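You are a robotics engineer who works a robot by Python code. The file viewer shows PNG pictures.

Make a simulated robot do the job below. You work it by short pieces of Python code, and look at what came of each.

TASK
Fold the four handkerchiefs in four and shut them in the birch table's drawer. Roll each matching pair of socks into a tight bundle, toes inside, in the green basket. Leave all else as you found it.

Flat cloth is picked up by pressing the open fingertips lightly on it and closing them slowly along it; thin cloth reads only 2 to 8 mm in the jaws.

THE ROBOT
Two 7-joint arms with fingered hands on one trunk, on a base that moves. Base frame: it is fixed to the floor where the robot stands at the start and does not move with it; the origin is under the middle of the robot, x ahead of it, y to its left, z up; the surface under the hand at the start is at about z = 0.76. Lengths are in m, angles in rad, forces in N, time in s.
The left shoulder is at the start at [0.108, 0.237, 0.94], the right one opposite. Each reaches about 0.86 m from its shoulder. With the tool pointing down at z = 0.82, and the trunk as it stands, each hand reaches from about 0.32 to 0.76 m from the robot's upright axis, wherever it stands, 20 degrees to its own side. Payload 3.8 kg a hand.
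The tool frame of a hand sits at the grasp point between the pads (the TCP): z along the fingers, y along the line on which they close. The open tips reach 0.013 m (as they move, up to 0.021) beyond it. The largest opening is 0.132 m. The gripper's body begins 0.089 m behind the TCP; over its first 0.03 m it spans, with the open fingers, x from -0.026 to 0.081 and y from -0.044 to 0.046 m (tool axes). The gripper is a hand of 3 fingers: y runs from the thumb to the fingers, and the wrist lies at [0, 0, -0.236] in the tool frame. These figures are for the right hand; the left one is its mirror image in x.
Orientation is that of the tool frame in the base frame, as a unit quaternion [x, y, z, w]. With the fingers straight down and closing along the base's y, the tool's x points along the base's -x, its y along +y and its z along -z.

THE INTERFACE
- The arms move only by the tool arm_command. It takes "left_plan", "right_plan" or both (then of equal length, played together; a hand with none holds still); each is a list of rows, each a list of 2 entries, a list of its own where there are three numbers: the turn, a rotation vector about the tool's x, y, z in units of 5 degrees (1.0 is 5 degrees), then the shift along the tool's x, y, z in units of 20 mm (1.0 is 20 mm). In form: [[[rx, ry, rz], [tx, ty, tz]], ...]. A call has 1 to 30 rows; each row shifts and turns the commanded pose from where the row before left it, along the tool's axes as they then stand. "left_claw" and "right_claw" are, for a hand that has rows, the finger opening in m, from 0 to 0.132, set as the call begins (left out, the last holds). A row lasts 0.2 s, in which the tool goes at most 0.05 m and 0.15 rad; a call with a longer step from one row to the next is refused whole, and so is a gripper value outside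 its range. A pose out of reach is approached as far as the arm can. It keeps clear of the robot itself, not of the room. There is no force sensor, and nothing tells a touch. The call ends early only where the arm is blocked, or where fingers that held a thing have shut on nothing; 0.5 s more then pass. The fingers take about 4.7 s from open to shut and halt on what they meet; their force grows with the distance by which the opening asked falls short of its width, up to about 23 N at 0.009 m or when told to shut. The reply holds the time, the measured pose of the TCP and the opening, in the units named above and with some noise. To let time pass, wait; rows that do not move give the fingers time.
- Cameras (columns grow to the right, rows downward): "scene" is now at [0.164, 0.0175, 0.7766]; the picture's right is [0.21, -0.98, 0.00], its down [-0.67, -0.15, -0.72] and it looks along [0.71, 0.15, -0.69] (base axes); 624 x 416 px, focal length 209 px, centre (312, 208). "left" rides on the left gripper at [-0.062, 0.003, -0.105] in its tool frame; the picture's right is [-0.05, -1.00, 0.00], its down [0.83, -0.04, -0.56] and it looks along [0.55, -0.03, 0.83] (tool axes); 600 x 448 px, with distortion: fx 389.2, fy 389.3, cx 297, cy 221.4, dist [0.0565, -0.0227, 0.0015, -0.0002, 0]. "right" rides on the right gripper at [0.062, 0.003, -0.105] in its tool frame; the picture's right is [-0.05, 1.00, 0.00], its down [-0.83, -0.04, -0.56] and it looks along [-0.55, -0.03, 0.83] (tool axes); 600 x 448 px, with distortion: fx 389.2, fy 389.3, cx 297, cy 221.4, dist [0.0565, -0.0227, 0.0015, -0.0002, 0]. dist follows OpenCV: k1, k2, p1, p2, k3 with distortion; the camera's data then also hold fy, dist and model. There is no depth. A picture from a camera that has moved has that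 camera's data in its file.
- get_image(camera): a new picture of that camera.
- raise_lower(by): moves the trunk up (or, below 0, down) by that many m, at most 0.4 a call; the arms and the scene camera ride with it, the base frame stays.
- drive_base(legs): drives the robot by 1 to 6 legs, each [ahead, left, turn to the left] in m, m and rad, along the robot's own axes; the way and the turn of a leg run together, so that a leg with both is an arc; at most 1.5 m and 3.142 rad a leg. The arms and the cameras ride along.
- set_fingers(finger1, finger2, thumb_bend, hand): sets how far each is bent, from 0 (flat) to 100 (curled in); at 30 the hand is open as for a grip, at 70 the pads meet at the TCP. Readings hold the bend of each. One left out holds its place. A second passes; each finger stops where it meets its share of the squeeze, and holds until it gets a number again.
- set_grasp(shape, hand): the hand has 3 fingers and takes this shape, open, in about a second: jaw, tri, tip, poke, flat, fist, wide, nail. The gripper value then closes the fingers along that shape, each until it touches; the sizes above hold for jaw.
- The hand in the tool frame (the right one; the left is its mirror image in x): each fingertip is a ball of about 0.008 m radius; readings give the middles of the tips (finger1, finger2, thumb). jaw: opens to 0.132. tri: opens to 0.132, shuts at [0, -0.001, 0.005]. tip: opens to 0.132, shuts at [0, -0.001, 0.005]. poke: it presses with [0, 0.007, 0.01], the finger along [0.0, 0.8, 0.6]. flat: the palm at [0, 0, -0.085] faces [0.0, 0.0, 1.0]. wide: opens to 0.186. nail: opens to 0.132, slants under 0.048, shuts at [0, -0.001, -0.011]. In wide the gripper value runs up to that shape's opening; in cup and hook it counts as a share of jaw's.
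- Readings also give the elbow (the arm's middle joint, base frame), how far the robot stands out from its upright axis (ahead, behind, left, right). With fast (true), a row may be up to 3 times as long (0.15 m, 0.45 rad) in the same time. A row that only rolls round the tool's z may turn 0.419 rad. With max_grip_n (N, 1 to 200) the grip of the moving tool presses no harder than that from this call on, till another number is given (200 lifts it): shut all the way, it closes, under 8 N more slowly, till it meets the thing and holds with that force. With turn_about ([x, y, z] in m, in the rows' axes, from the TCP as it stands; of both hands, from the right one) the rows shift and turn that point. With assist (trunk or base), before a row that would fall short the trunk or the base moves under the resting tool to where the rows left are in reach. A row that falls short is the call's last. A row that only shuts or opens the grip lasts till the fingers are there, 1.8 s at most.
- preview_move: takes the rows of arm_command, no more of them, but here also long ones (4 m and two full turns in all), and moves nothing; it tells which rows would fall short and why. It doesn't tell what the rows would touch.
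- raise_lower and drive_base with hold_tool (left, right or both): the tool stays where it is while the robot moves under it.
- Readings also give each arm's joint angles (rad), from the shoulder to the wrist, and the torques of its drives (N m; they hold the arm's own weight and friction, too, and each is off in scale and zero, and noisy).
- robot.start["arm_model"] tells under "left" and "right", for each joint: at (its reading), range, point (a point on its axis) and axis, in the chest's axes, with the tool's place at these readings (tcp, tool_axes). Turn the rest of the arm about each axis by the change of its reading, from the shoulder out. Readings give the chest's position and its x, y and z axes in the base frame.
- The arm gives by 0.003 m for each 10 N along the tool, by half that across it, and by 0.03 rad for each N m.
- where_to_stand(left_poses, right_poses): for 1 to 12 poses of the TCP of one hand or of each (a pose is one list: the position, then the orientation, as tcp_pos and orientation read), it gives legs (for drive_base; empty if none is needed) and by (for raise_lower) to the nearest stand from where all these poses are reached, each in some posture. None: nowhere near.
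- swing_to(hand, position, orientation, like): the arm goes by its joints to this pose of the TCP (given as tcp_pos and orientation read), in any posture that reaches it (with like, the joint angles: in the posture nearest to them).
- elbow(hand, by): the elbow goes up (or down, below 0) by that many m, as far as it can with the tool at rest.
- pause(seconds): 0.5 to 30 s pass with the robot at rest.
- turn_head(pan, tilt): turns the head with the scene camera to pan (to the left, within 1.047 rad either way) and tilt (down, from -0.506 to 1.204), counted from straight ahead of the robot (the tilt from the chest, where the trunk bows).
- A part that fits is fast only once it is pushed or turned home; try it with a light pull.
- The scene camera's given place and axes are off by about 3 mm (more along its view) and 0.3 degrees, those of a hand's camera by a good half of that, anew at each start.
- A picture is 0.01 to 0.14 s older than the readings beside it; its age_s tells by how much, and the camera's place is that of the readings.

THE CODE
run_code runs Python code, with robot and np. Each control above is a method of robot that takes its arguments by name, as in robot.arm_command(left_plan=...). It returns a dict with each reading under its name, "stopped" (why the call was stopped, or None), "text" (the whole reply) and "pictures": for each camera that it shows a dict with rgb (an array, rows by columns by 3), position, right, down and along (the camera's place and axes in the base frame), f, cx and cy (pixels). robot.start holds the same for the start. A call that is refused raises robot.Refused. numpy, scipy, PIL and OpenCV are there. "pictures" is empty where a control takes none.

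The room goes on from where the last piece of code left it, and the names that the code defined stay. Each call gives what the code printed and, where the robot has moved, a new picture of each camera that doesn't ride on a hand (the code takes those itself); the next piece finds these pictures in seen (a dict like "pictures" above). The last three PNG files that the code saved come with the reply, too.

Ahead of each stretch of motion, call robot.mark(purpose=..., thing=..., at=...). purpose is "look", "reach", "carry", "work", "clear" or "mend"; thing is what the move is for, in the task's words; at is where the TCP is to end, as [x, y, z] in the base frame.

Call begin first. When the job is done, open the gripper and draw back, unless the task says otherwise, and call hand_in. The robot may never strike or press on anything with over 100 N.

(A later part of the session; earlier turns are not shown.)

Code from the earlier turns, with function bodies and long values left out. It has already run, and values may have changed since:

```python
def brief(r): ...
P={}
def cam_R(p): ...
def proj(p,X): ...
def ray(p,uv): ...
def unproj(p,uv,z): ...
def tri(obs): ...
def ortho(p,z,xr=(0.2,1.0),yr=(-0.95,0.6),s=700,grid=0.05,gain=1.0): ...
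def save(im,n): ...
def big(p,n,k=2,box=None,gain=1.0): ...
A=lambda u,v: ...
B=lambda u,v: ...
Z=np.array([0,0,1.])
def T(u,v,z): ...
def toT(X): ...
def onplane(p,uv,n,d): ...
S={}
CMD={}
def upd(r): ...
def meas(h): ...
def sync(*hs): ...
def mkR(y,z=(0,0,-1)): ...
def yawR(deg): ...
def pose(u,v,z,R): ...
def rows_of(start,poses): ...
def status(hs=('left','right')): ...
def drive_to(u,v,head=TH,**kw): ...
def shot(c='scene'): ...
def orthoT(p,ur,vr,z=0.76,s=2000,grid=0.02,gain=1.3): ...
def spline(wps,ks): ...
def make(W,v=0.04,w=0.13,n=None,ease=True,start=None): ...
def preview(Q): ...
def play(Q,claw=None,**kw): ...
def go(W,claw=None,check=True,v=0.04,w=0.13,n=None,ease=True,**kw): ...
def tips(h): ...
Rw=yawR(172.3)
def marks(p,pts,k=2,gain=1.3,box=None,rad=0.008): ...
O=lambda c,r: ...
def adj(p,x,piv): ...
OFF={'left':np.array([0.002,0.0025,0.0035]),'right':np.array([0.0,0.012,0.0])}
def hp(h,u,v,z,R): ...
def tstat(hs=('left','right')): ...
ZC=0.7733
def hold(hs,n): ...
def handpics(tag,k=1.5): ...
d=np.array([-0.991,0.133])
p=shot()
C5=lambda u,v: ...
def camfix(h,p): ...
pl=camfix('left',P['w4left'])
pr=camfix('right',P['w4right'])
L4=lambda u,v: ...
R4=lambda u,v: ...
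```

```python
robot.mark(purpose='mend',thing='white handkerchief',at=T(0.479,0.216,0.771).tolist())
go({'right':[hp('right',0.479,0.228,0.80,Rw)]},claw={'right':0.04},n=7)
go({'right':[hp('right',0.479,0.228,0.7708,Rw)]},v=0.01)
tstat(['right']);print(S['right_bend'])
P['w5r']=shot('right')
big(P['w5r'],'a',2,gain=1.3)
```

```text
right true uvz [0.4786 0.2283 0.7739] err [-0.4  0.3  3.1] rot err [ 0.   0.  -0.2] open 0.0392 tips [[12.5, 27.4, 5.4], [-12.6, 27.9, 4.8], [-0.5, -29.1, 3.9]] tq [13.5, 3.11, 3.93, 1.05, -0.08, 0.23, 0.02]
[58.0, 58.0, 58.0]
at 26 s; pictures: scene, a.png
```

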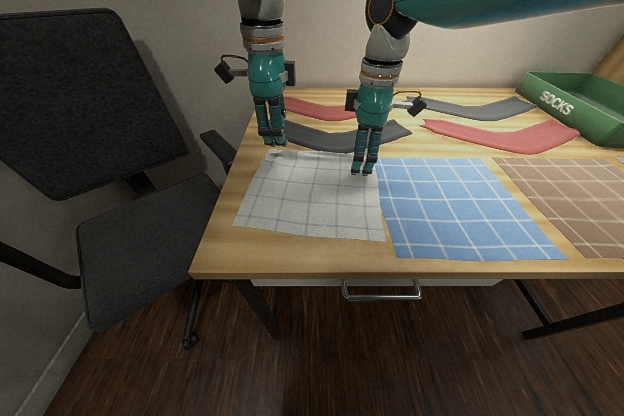

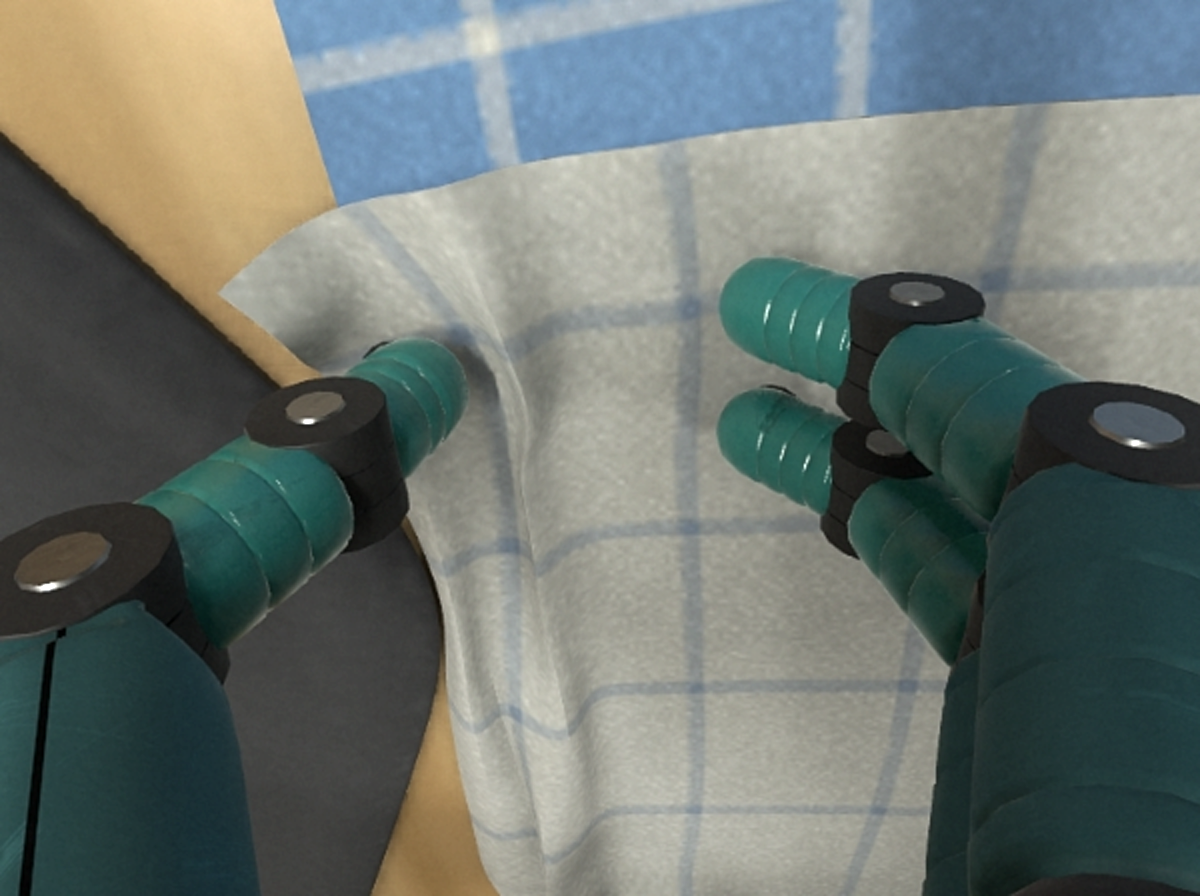

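```python
P['w5l']=shot('left')
go({'right':[hp('right',0.479-0.010,0.228+0.0013,0.7708,Rw)]},claw={'right':0.018},n=4,ease=False)
tstat(['right']);P['w6r']=shot('right')
go({'right':[hp('right',0.479-0.017,0.228+0.0023,0.7708,Rw)]},claw={'right':0.002},n=4,ease=False)
tstat(['right']);print(S['right_bend']);P['w7r']=shot('right')
big(P['w5l'],'a',2,gain=1.3);big(P['w6r'],'b',3,box=(100,40,500,330),gain=1.3);big(P['w7r'],'c',3,box=(100,40,500,330),gain=1.3)
```

```text
right true uvz [0.4692 0.2298 0.7707] err [ 0.2  0.5 -0.1] rot err [ 0.2 -0.  -0.1] open 0.0112 tips [[12.0, 8.7, 3.3], [-12.1, 7.8, 2.9], [-1.2, -8.2, 1.3]] tq [15.4, 4.56, 5.63, 1.13, 0.04, -0.15, -0.04]
right true uvz [0.4617 0.2307 0.7714] err [-0.3  0.4  0.6] rot err [ 0.1  0.1 -0.1] open 0.0052 tips [[11.5, 4.5, 3.0], [-11.5, 6.3, 2.8], [-0.6, -5.6, 1.0]] tq [15.33, 4.03, 5.23, 0.69, 0.0, -0.06, -0.08]
[72.0, 71.0, 69.0]
at 29 s; pictures: scene, a.png, b.png, c.png
```

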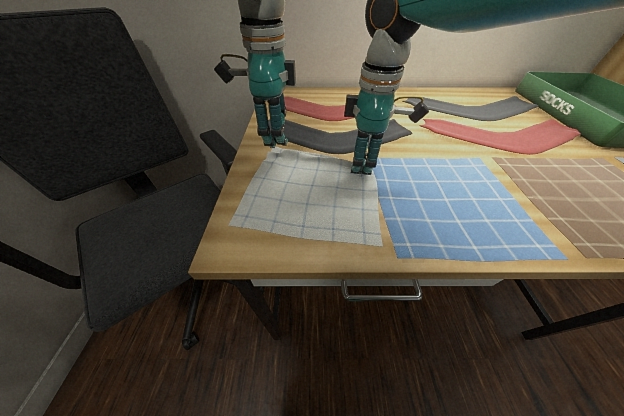

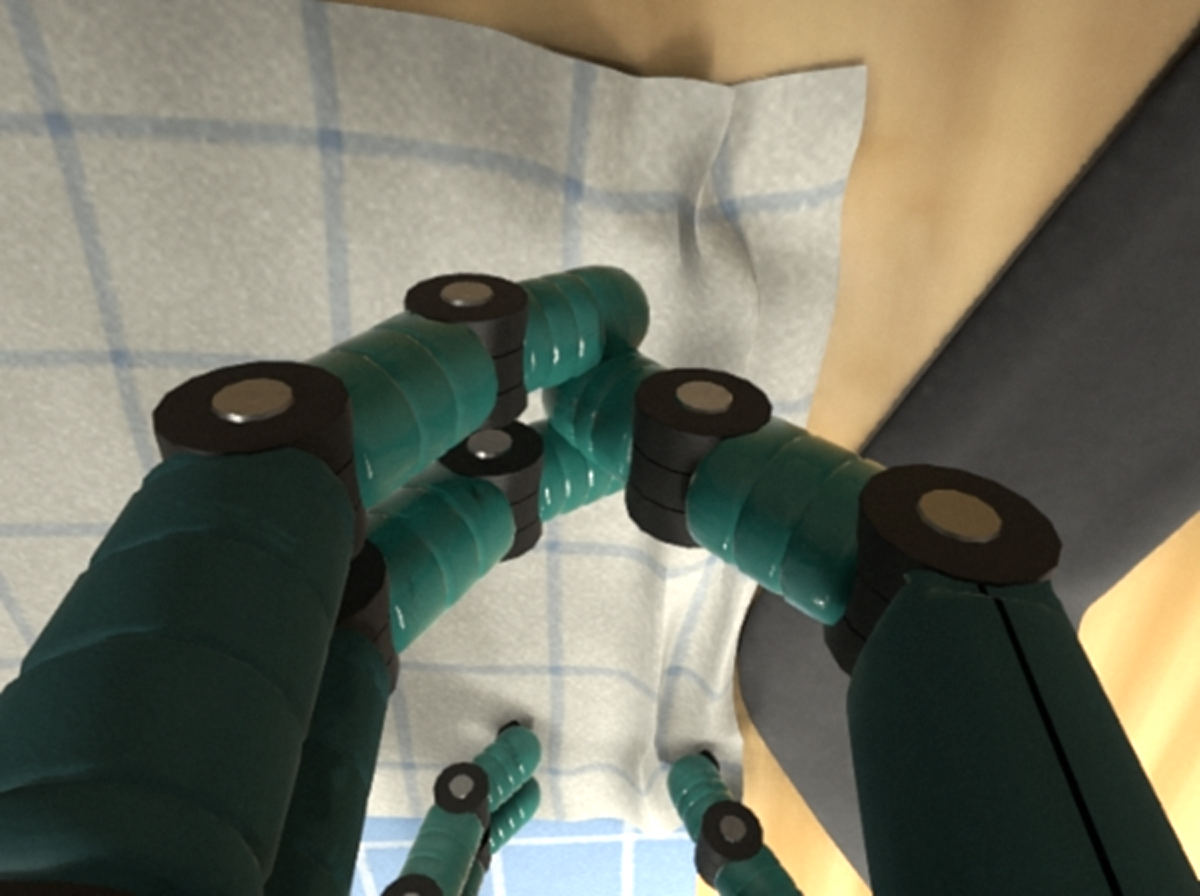

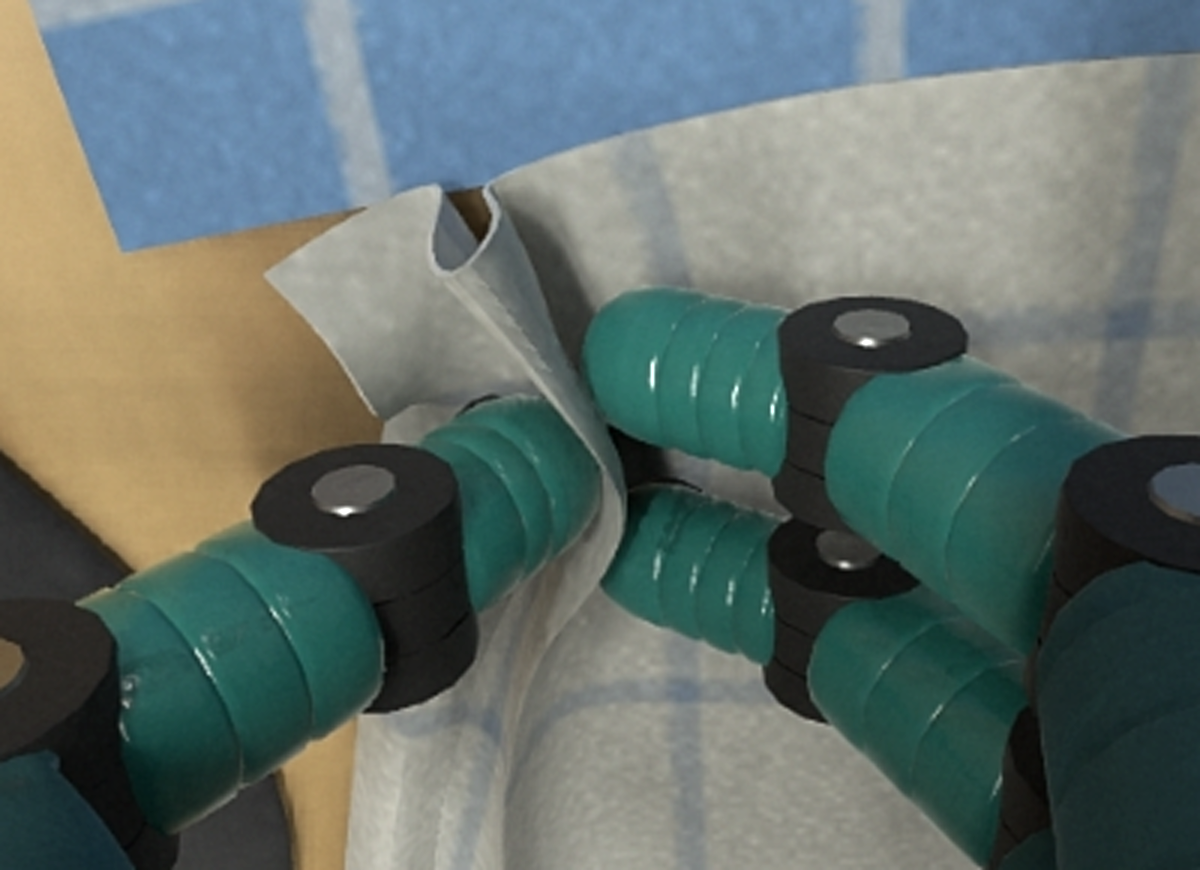

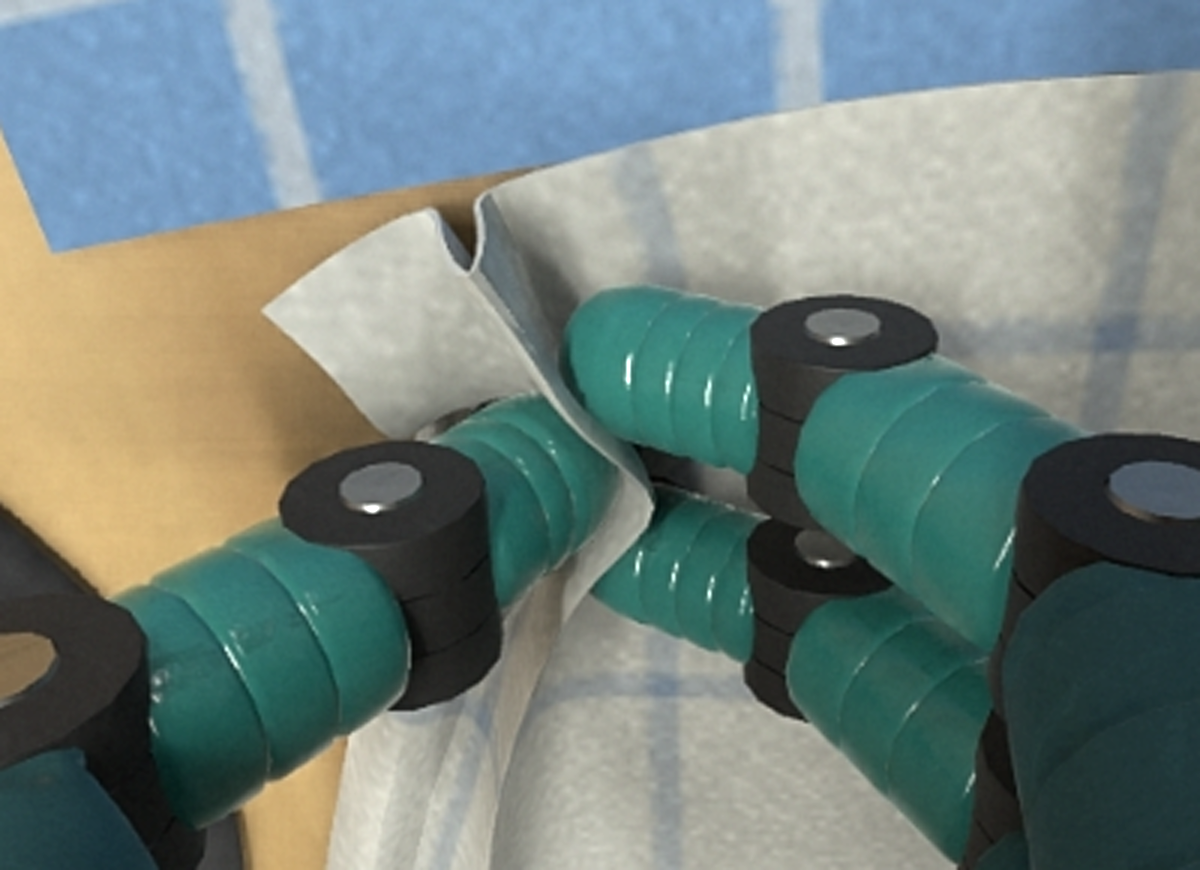

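```python
p=shot();pl=camfix('left',shot('left'))
save(np.hstack([orthoT(p,(0.26,0.58),(0.14,0.5)),orthoT(pl,(0.26,0.58),(0.14,0.5))]),'a')
big(pl,'b',2,gain=1.3)
```

```text
at 32 s; pictures: a.png, b.png
```

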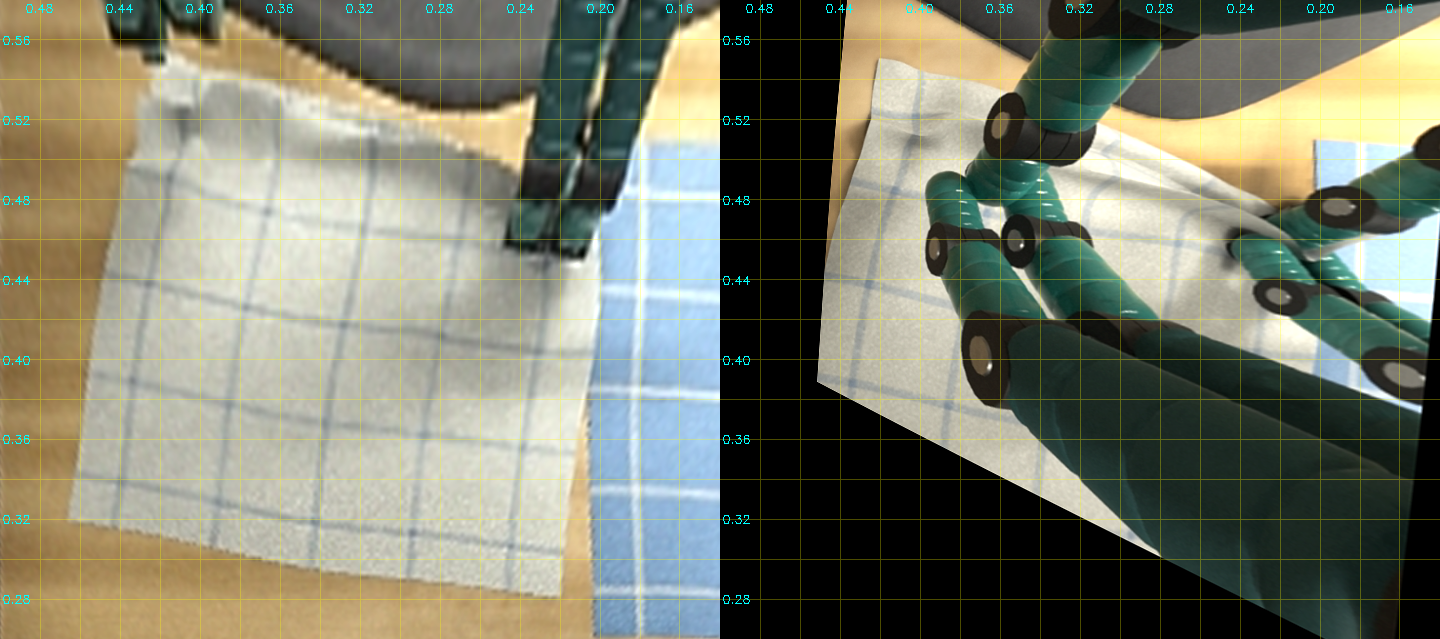

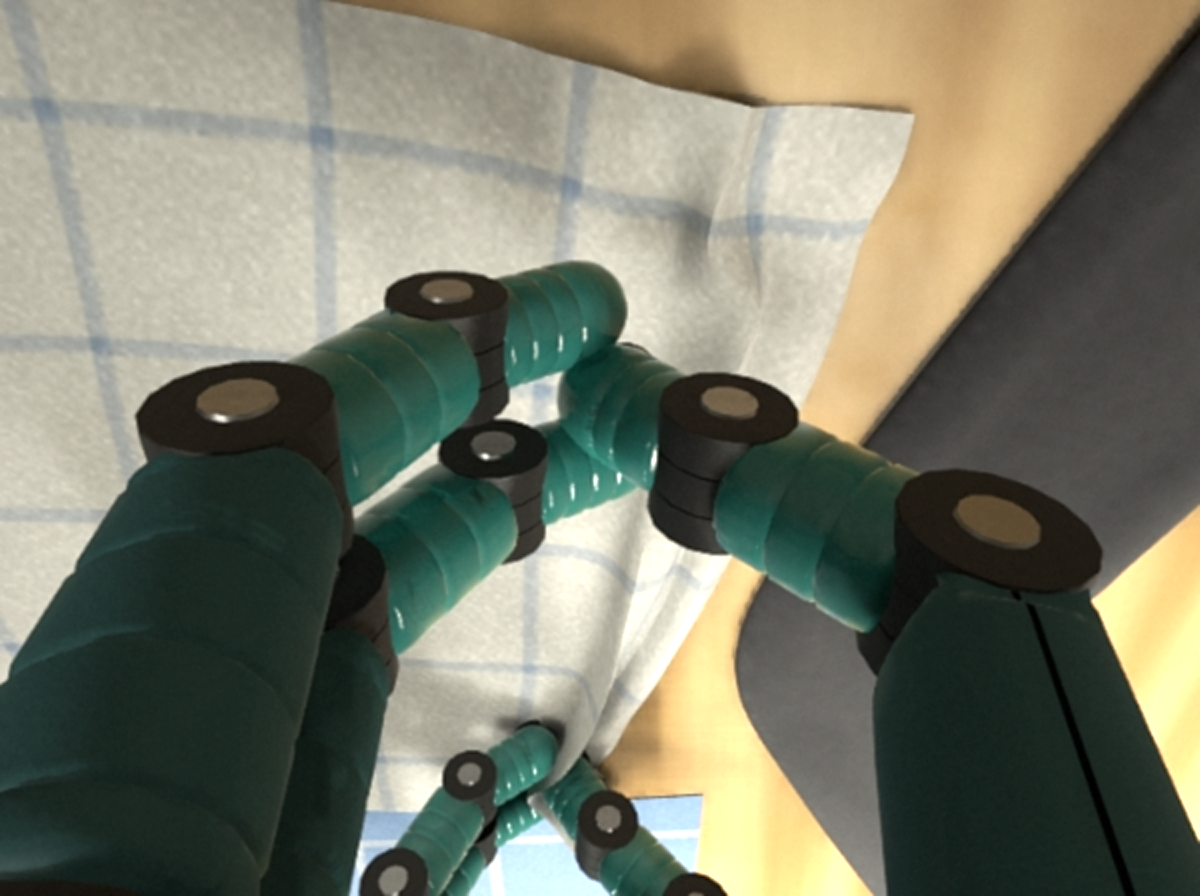

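```python
robot.mark(purpose='mend',thing='white handkerchief',at=T(0.486,0.395,0.768).tolist())
go({'left':[hp('left',0.503,0.395,0.795,Rw)]},claw={'left':0.04},n=7)
go({'left':[hp('left',0.503,0.395,0.7705,Rw)]},v=0.01)
tstat(['left']);P['w8l']=shot('left')
go({'left':[hp('left',0.503-0.018,0.395+0.0024,0.7705,Rw)]},claw={'left':0.002},n=7,ease=False)
tstat();P['w9l']=shot('left')
big(P['w8l'],'b',3,box=(100,40,500,330),gain=1.3);big(P['w9l'],'c',3,box=(100,40,500,330),gain=1.3)
```

```text
left true uvz [0.5034 0.3953 0.7731] err [0.4 0.3 2.6] rot err [-0.  -0.2 -0.2] open 0.0412 tips [[-12.7, 27.5, 4.5], [11.7, 27.9, 5.0], [0.0, -29.0, 4.2]] tq [14.2, 2.43, 2.4, 1.92, 0.01, -0.47, 0.01]
left true uvz [0.4858 0.397  0.7732] err [ 0.8 -0.4  2.7] rot err [ 0.3  0.1 -0.2] open 0.0 tips [[-12.5, 8.4, 5.4], [12.0, 8.1, 5.0], [0.5, -6.3, 3.4]] tq [13.13, 3.09, 2.94, 1.68, 0.18, 0.13, 0.0]
right true uvz [0.4613 0.2306 0.7712] err [-0.7  0.3  0.4] rot err [ 0.1  0.1 -0.1] open 0.005 tips [[11.5, 4.5, 3.0], [-11.5, 6.3, 2.8], [-0.6, -5.6, 1.0]] tq [14.17, 3.9, 5.34, 1.28, 0.03, 0.05, 0.06]
at 38 s; pictures: scene, b.png, c.png
```

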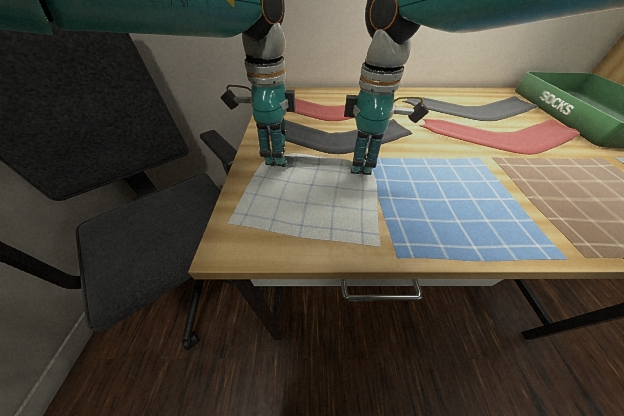

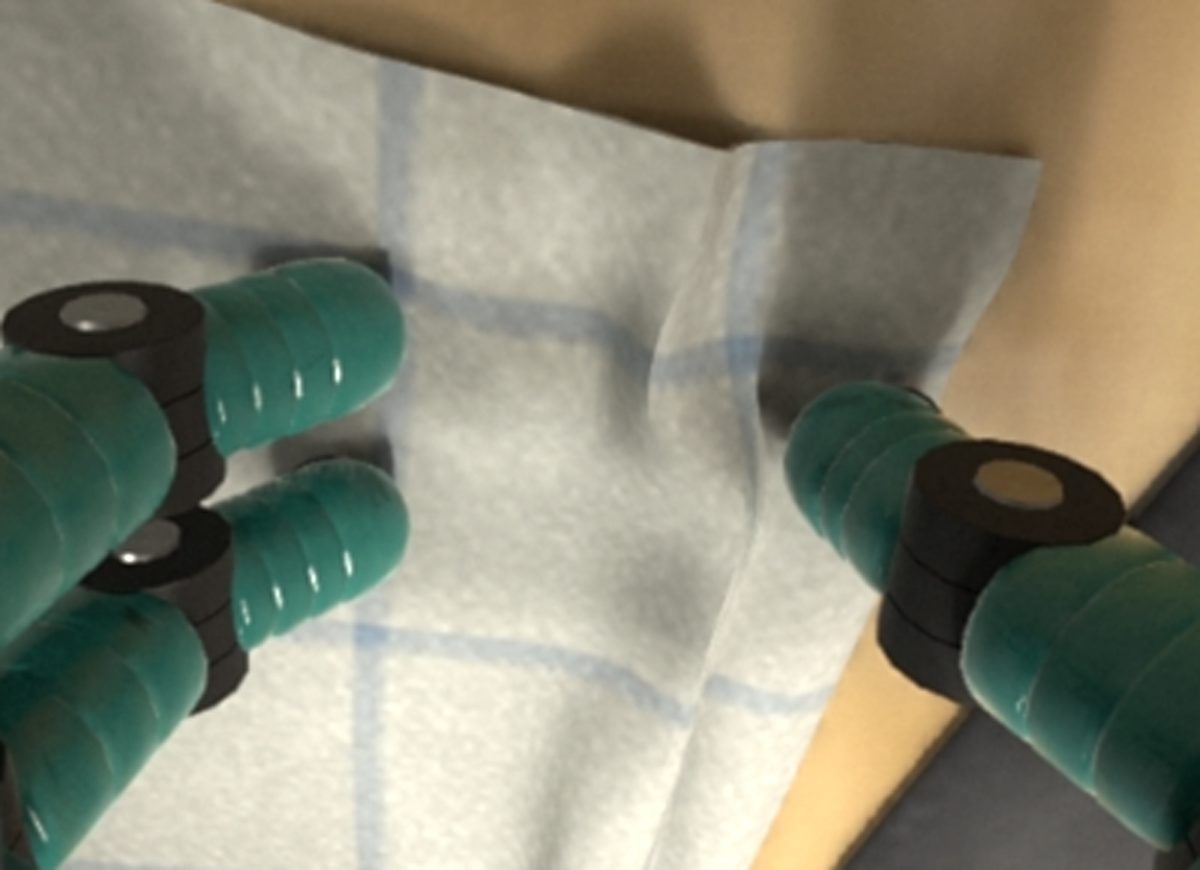

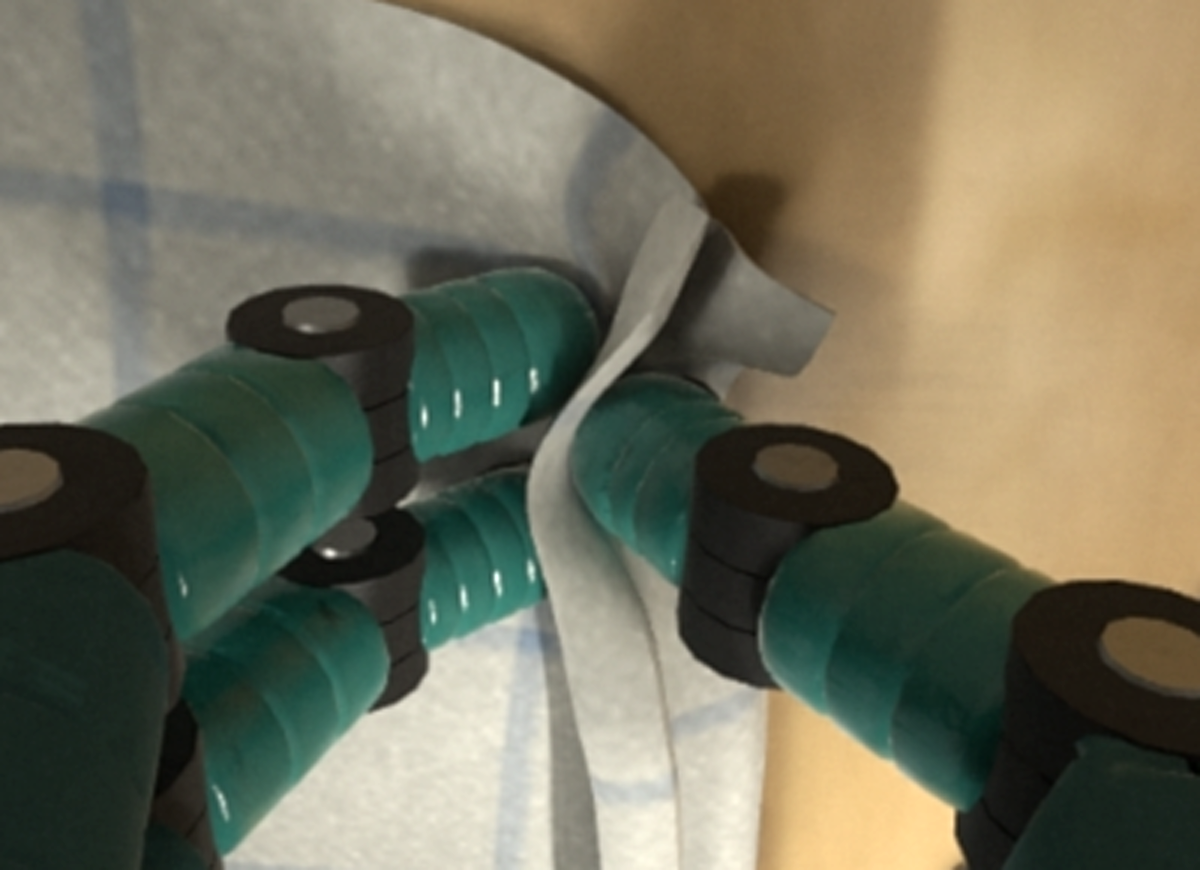

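```python
robot.mark(purpose='work',thing='white handkerchief',at=T(0.30,0.24,0.785).tolist())
go({'left':[hp('left',0.475,0.399,0.815,Rw)],'right':[hp('right',0.450,0.233,0.815,Rw)]},v=0.012)
tstat();handpics('w10',1.3)
p=shot();big(p,'b',5,box=(220,110,420,270),gain=1.3);save(orthoT(p,(0.2,0.6),(0.1,0.55)),'a')
```

```text
left true uvz [0.4751 0.3994 0.8156] err [0.1 0.4 0.6] rot err [ 0.2 -0.  -0.2] open 0.0 tips [[-11.8, 5.7, 5.5], [12.6, 4.7, 5.4], [0.5, -6.3, 3.4]] tq [16.86, 3.58, 4.92, 2.58, 0.13, 0.03, 0.02]
right true uvz [0.4502 0.2335 0.8151] err [0.2 0.5 0.1] rot err [-0.1 -0.1 -0.1] open 0.005 tips [[11.5, 4.5, 3.0], [-11.5, 6.3, 2.8], [-0.6, -5.6, 1.0]] tq [15.33, 4.31, 6.18, 0.52, -0.01, -0.03, -0.05]
at 40 s; pictures: scene, hands.png, b.png, a.png
```

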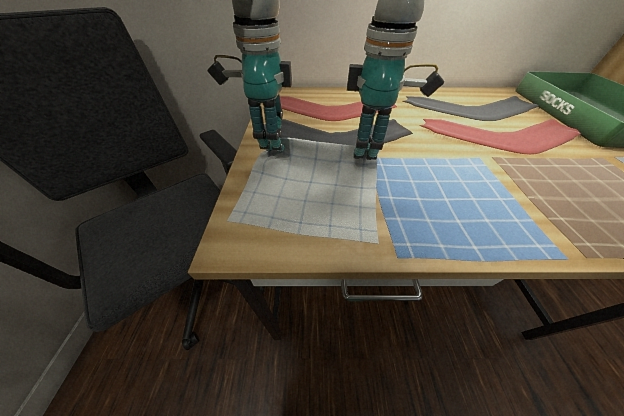

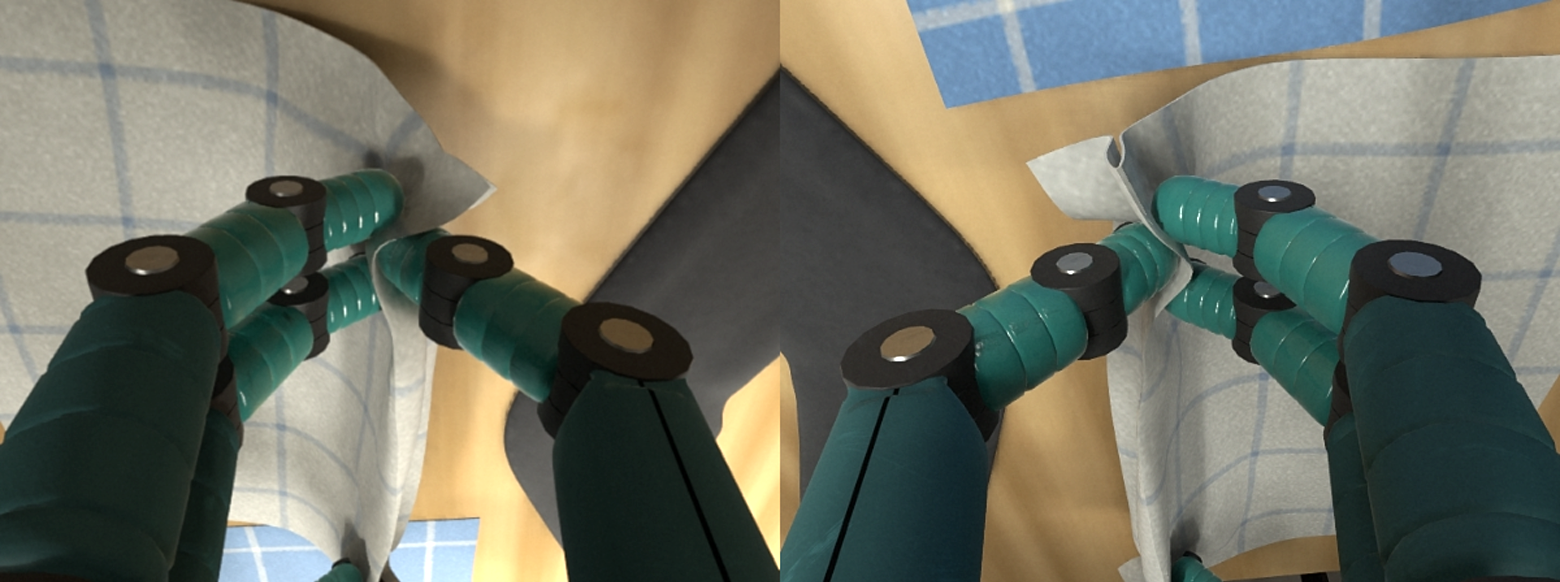

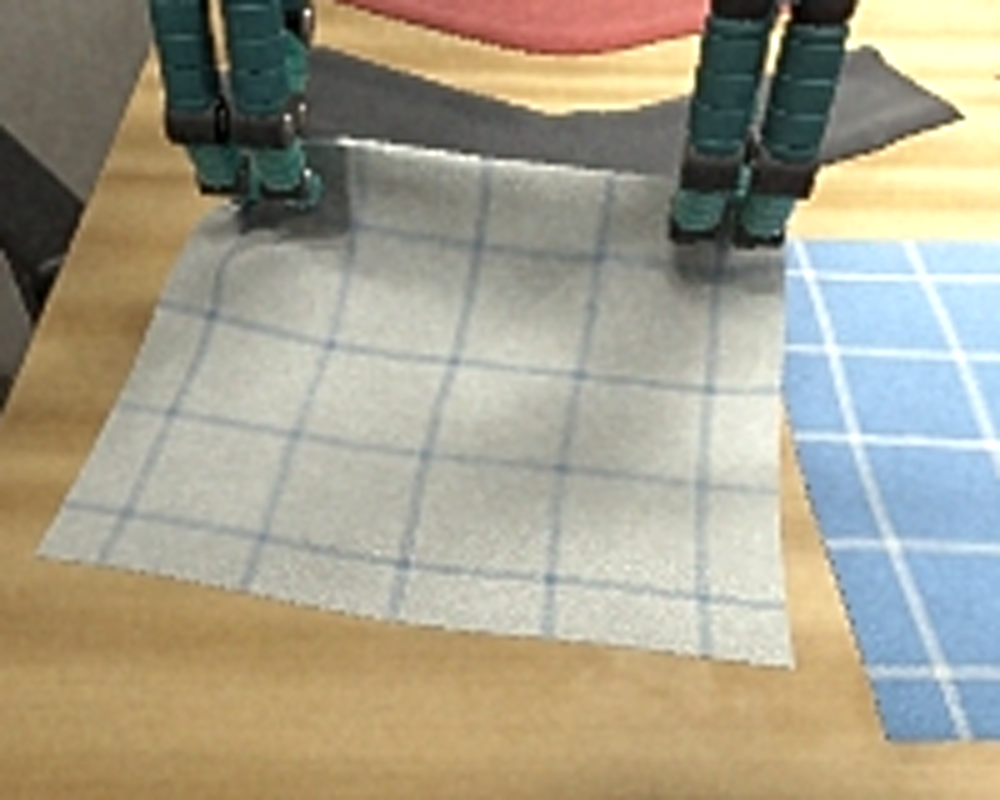

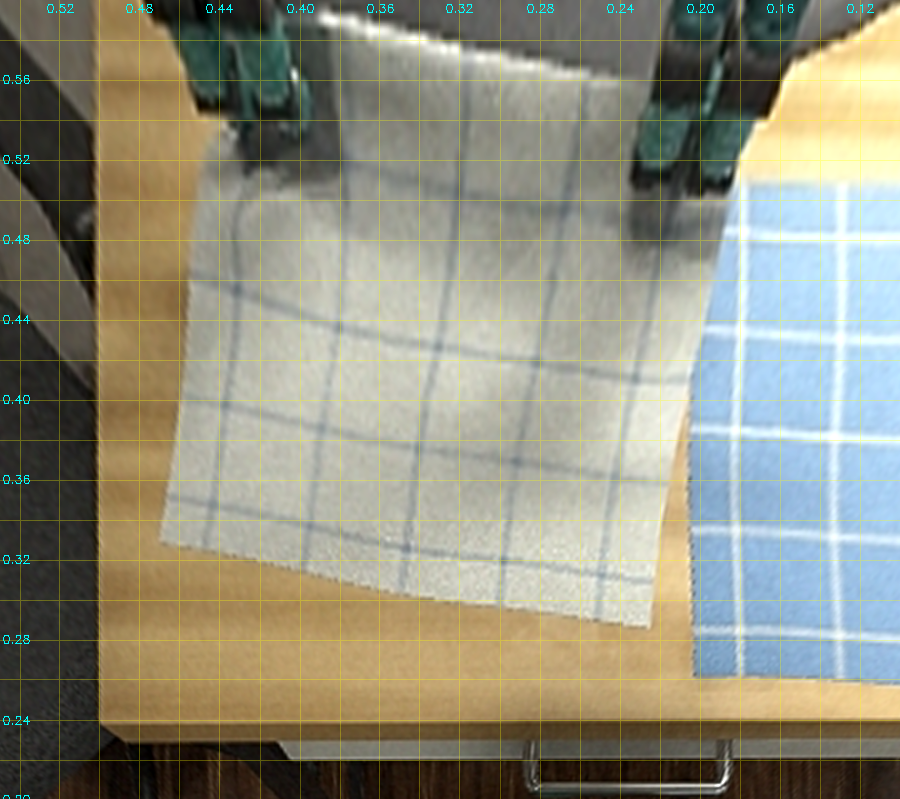

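```python
def tiltR(ydir,t):
    """closing direction ydir (2d, thumb->fingers); t>0: fingertips point toward the thumb side (hand leans toward the fingers' side)"""
    y=np.r_[ydir,0.];y/=np.linalg.norm(y);a=np.radians(t)
    return mkR(y*np.cos(a)-Z*np.sin(a),-Z*np.cos(a)-y*np.sin(a))
NL=np.array([0.329,0.469]);NR=np.array([0.286,0.225]);e=(NL-NR)/np.linalg.norm(NL-NR);f=np.array([e[1],-e[0]])
def fp(h,x,hh,t):
    b=(NL-0.039*e if h=='left' else NR+0.036*e)+f*x
    return hp(h,b[0],b[1],ZC+hh,tiltR(-f,t))
W={h:[fp(h,0.125,0.060,8),fp(h,0.09,0.052,18),fp(h,0.055,0.018,25)] for h in('left','right')}
go(W,v=0.014,w=0.05)
tstat();handpics('w11',1.3)
p=shot();big(p,'b',4,box=(180,110,440,300),gain=1.3)
```

```text
left true uvz [0.3763 0.421  0.7911] err [-0.1 -0.  -0.2] rot err [-0.   0.3 -0.1] open 0.0 tips [[-11.8, 5.7, 5.5], [12.6, 4.7, 5.4], [-0.2, -4.7, 3.7]] tq [11.08, 3.28, 5.19, 3.54, -0.34, -0.13, 0.03]
right true uvz [0.3457 0.2511 0.7915] err [-0.7  0.2  0.2] rot err [ 0.1 -0.1 -0.1] open 0.005 tips [[11.5, 4.5, 3.0], [-11.5, 6.3, 2.8], [-0.6, -5.6, 1.0]] tq [12.26, 3.89, 5.44, 1.86, -0.37, -0.21, 0.0]
at 47 s; pictures: scene, hands.png, b.png
```

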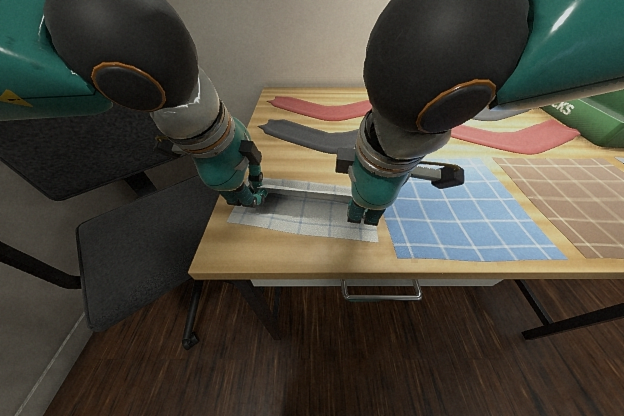

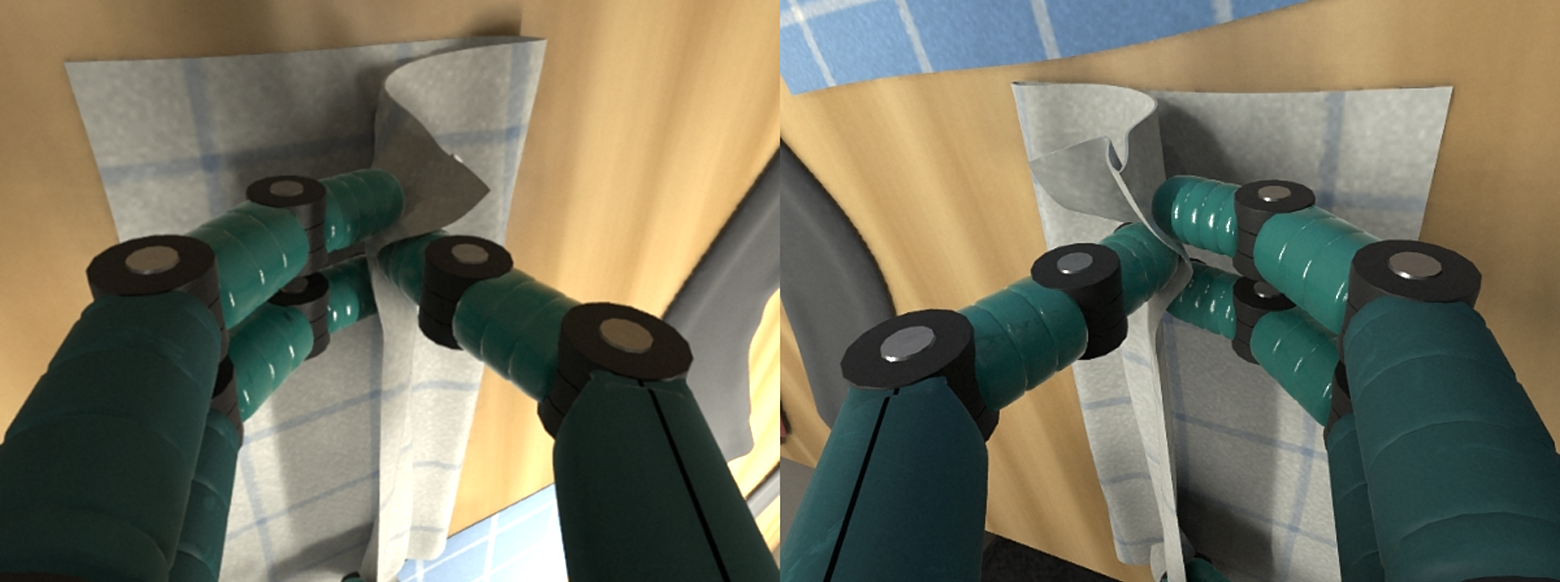

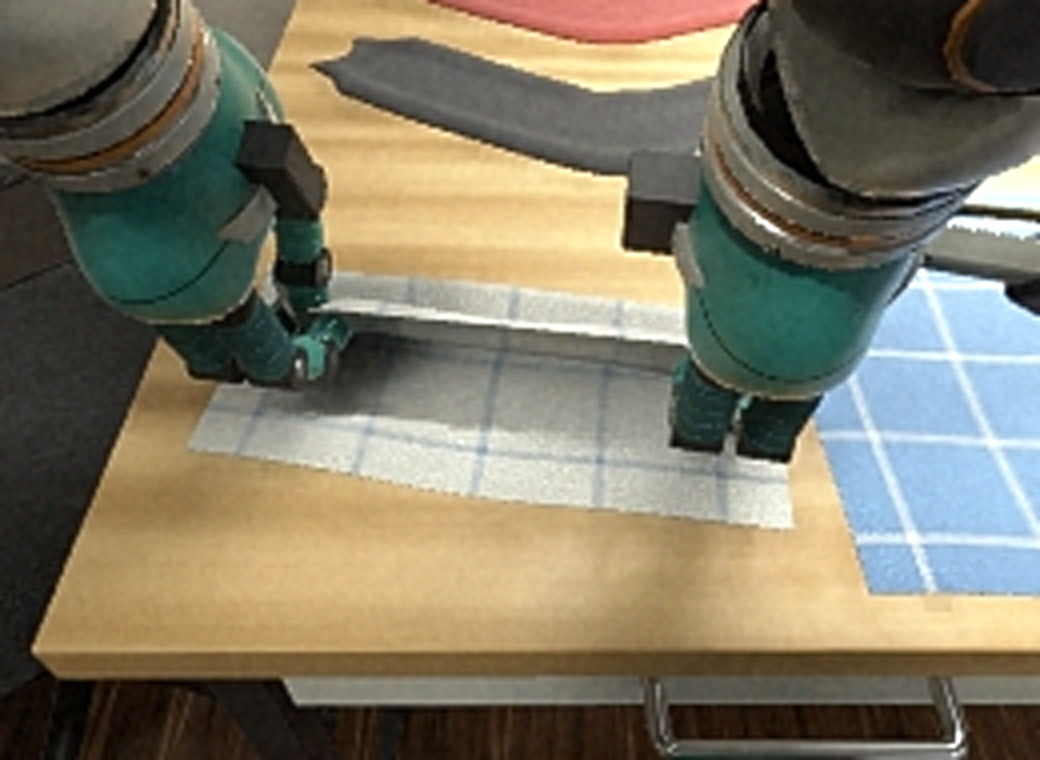

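```python
pl=camfix('left',P['w11left']);pr=camfix('right',P['w11right'])
H13=lambda u,v:np.array([(u%780+.5)/1.3-.5,(v+.5)/1.3-.5])
a=toT(unproj(pl,[H13(66,61),H13(546,40)],0.761));b=toT(unproj(pr,[H13(1452,86),H13(1014,82)],0.761))
print(a.round(4),np.linalg.norm(a[1]-a[0]));print(b.round(4),np.linalg.norm(b[1]-b[0]))
save(orthoT(p,(0.2,0.6),(0.1,0.55)),'a')
```

```text
[[0.3273 0.47   0.761 ]
 [0.4439 0.4521 0.761 ]] 0.11797695510526779
[[0.2882 0.2254 0.761 ]
 [0.402  0.2093 0.761 ]] 0.11495211812400051
at 47 s; pictures: a.png
```

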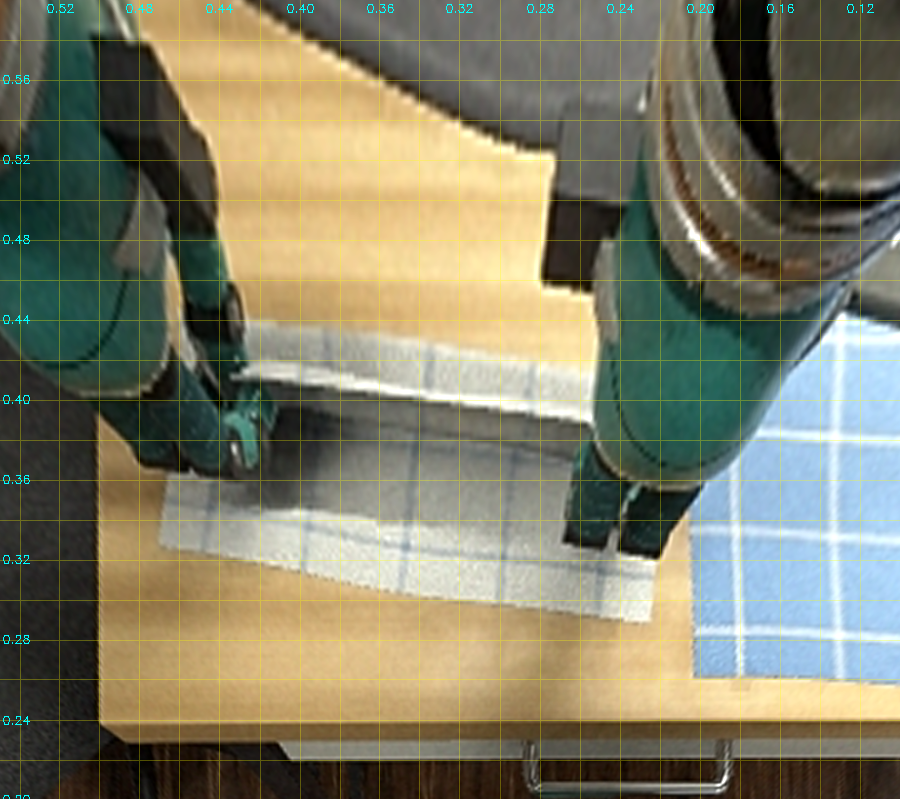

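```python
robot.mark(purpose='clear',thing='white handkerchief',at=T(0.27,0.24,0.83).tolist())
W={h:[fp(h,0.05,0.017,22),fp(h,0.02,0.010,10),fp(h,-0.025,0.009,0)] for h in('left','right')}
Q1=make(W,v=0.010,w=0.05)
Q={h:[CMD[h]]*2+Q1[h] for h in Q1}
t=preview(Q);print(t)
if 'every row' in t:
    play(Q,claw={'left':0.03,'right':0.03})
    tstat();handpics('w12',1.3)
    p=shot();big(p,'b',4,box=(180,110,440,300),gain=1.3)
```

```text
every row is in reach
left fingertips at the last pose, as now bent (base frame): [[0.362, 0.391, 0.773], [0.354, 0.368, 0.773], [0.368, 0.376, 0.774]]
right fingertips at the last pose, as now bent (base frame): [[0.296, 0.196, 0.78], [0.303, 0.219, 0.78], [0.311, 0.204, 0.781]]
left true uvz [0.2977 0.4354 0.7821] err [ 0.1  0.5 -0.2] rot err [ 0.2  0.1 -0.1] open 0.0312 tips [[-11.9, 23.2, 5.7], [11.9, 23.2, 5.1], [0.9, -23.7, 3.9]] tq [11.28, 3.68, 5.1, 3.46, 0.07, 0.05, 0.05]
right true uvz [0.2671 0.2644 0.7828] err [-0.5 -0.4  0.5] rot err [-0.1  0.2 -0.2] open 0.0288 tips [[11.8, 23.2, 6.0], [-12.1, 23.2, 5.8], [-0.3, -24.7, 3.5]] tq [11.63, 3.09, 6.21, 2.26, 0.11, 0.02, -0.07]
at 51 s; pictures: scene, hands.png, b.png
```

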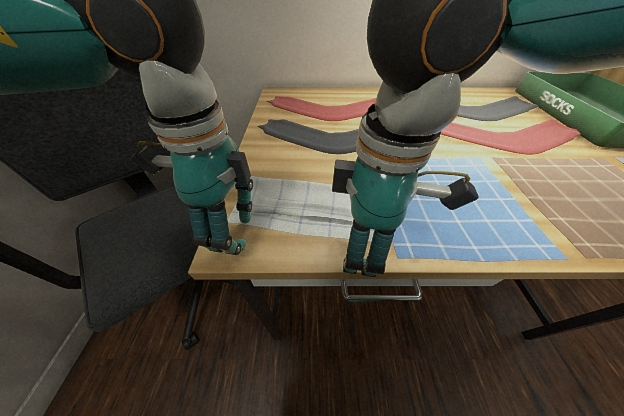

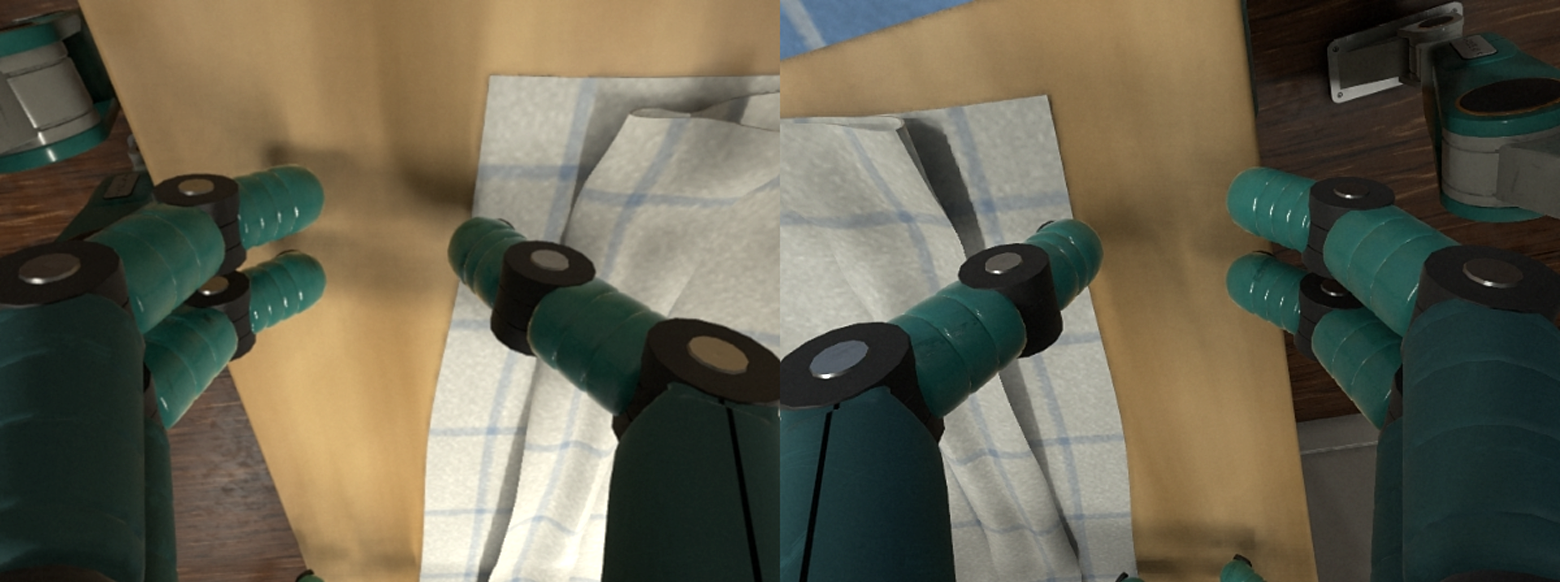

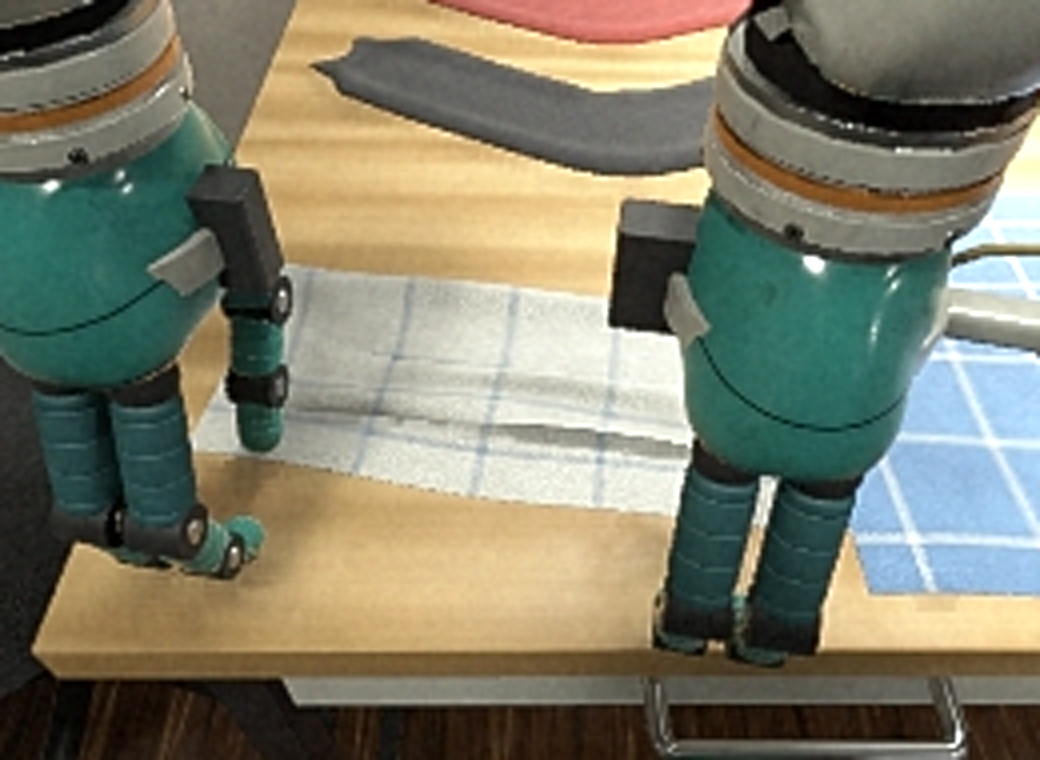

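```python
robot.mark(purpose='clear',thing='white handkerchief',at=T(0.36,0.17,0.86).tolist())
Rw=yawR(170)
go({'left':[hp('left',0.305,0.44,0.82,Rw),hp('left',0.37,0.49,0.86,Rw)],'right':[hp('right',0.275,0.25,0.82,Rw),hp('right',0.335,0.17,0.86,Rw)]},v=0.025)
tstat();handpics('w13',1.3)
p=shot();big(p,'b',5,box=(200,140,420,280),gain=1.3);save(orthoT(p,(0.24,0.5),(0.16,0.52),s=3000),'a')
```

```text
left true uvz [0.3702 0.4897 0.8601] err [ 0.2 -0.3  0.1] rot err [ 0.1  0.1 -0.1] open 0.0312 tips [[-11.9, 23.2, 5.7], [11.9, 23.2, 5.1], [0.9, -23.7, 3.9]] tq [13.62, 4.3, 5.71, 2.09, -0.02, -0.06, -0.01]
right true uvz [0.3347 0.1701 0.8602] err [-0.3  0.1  0.2] rot err [-0.2  0.1 -0.2] open 0.0288 tips [[11.8, 23.2, 6.0], [-12.1, 23.2, 5.8], [-0.3, -24.7, 3.5]] tq [12.32, 4.17, 6.62, 0.3, -0.09, -0.01, -0.09]
at 53 s; pictures: scene, hands.png, b.png, a.png
```

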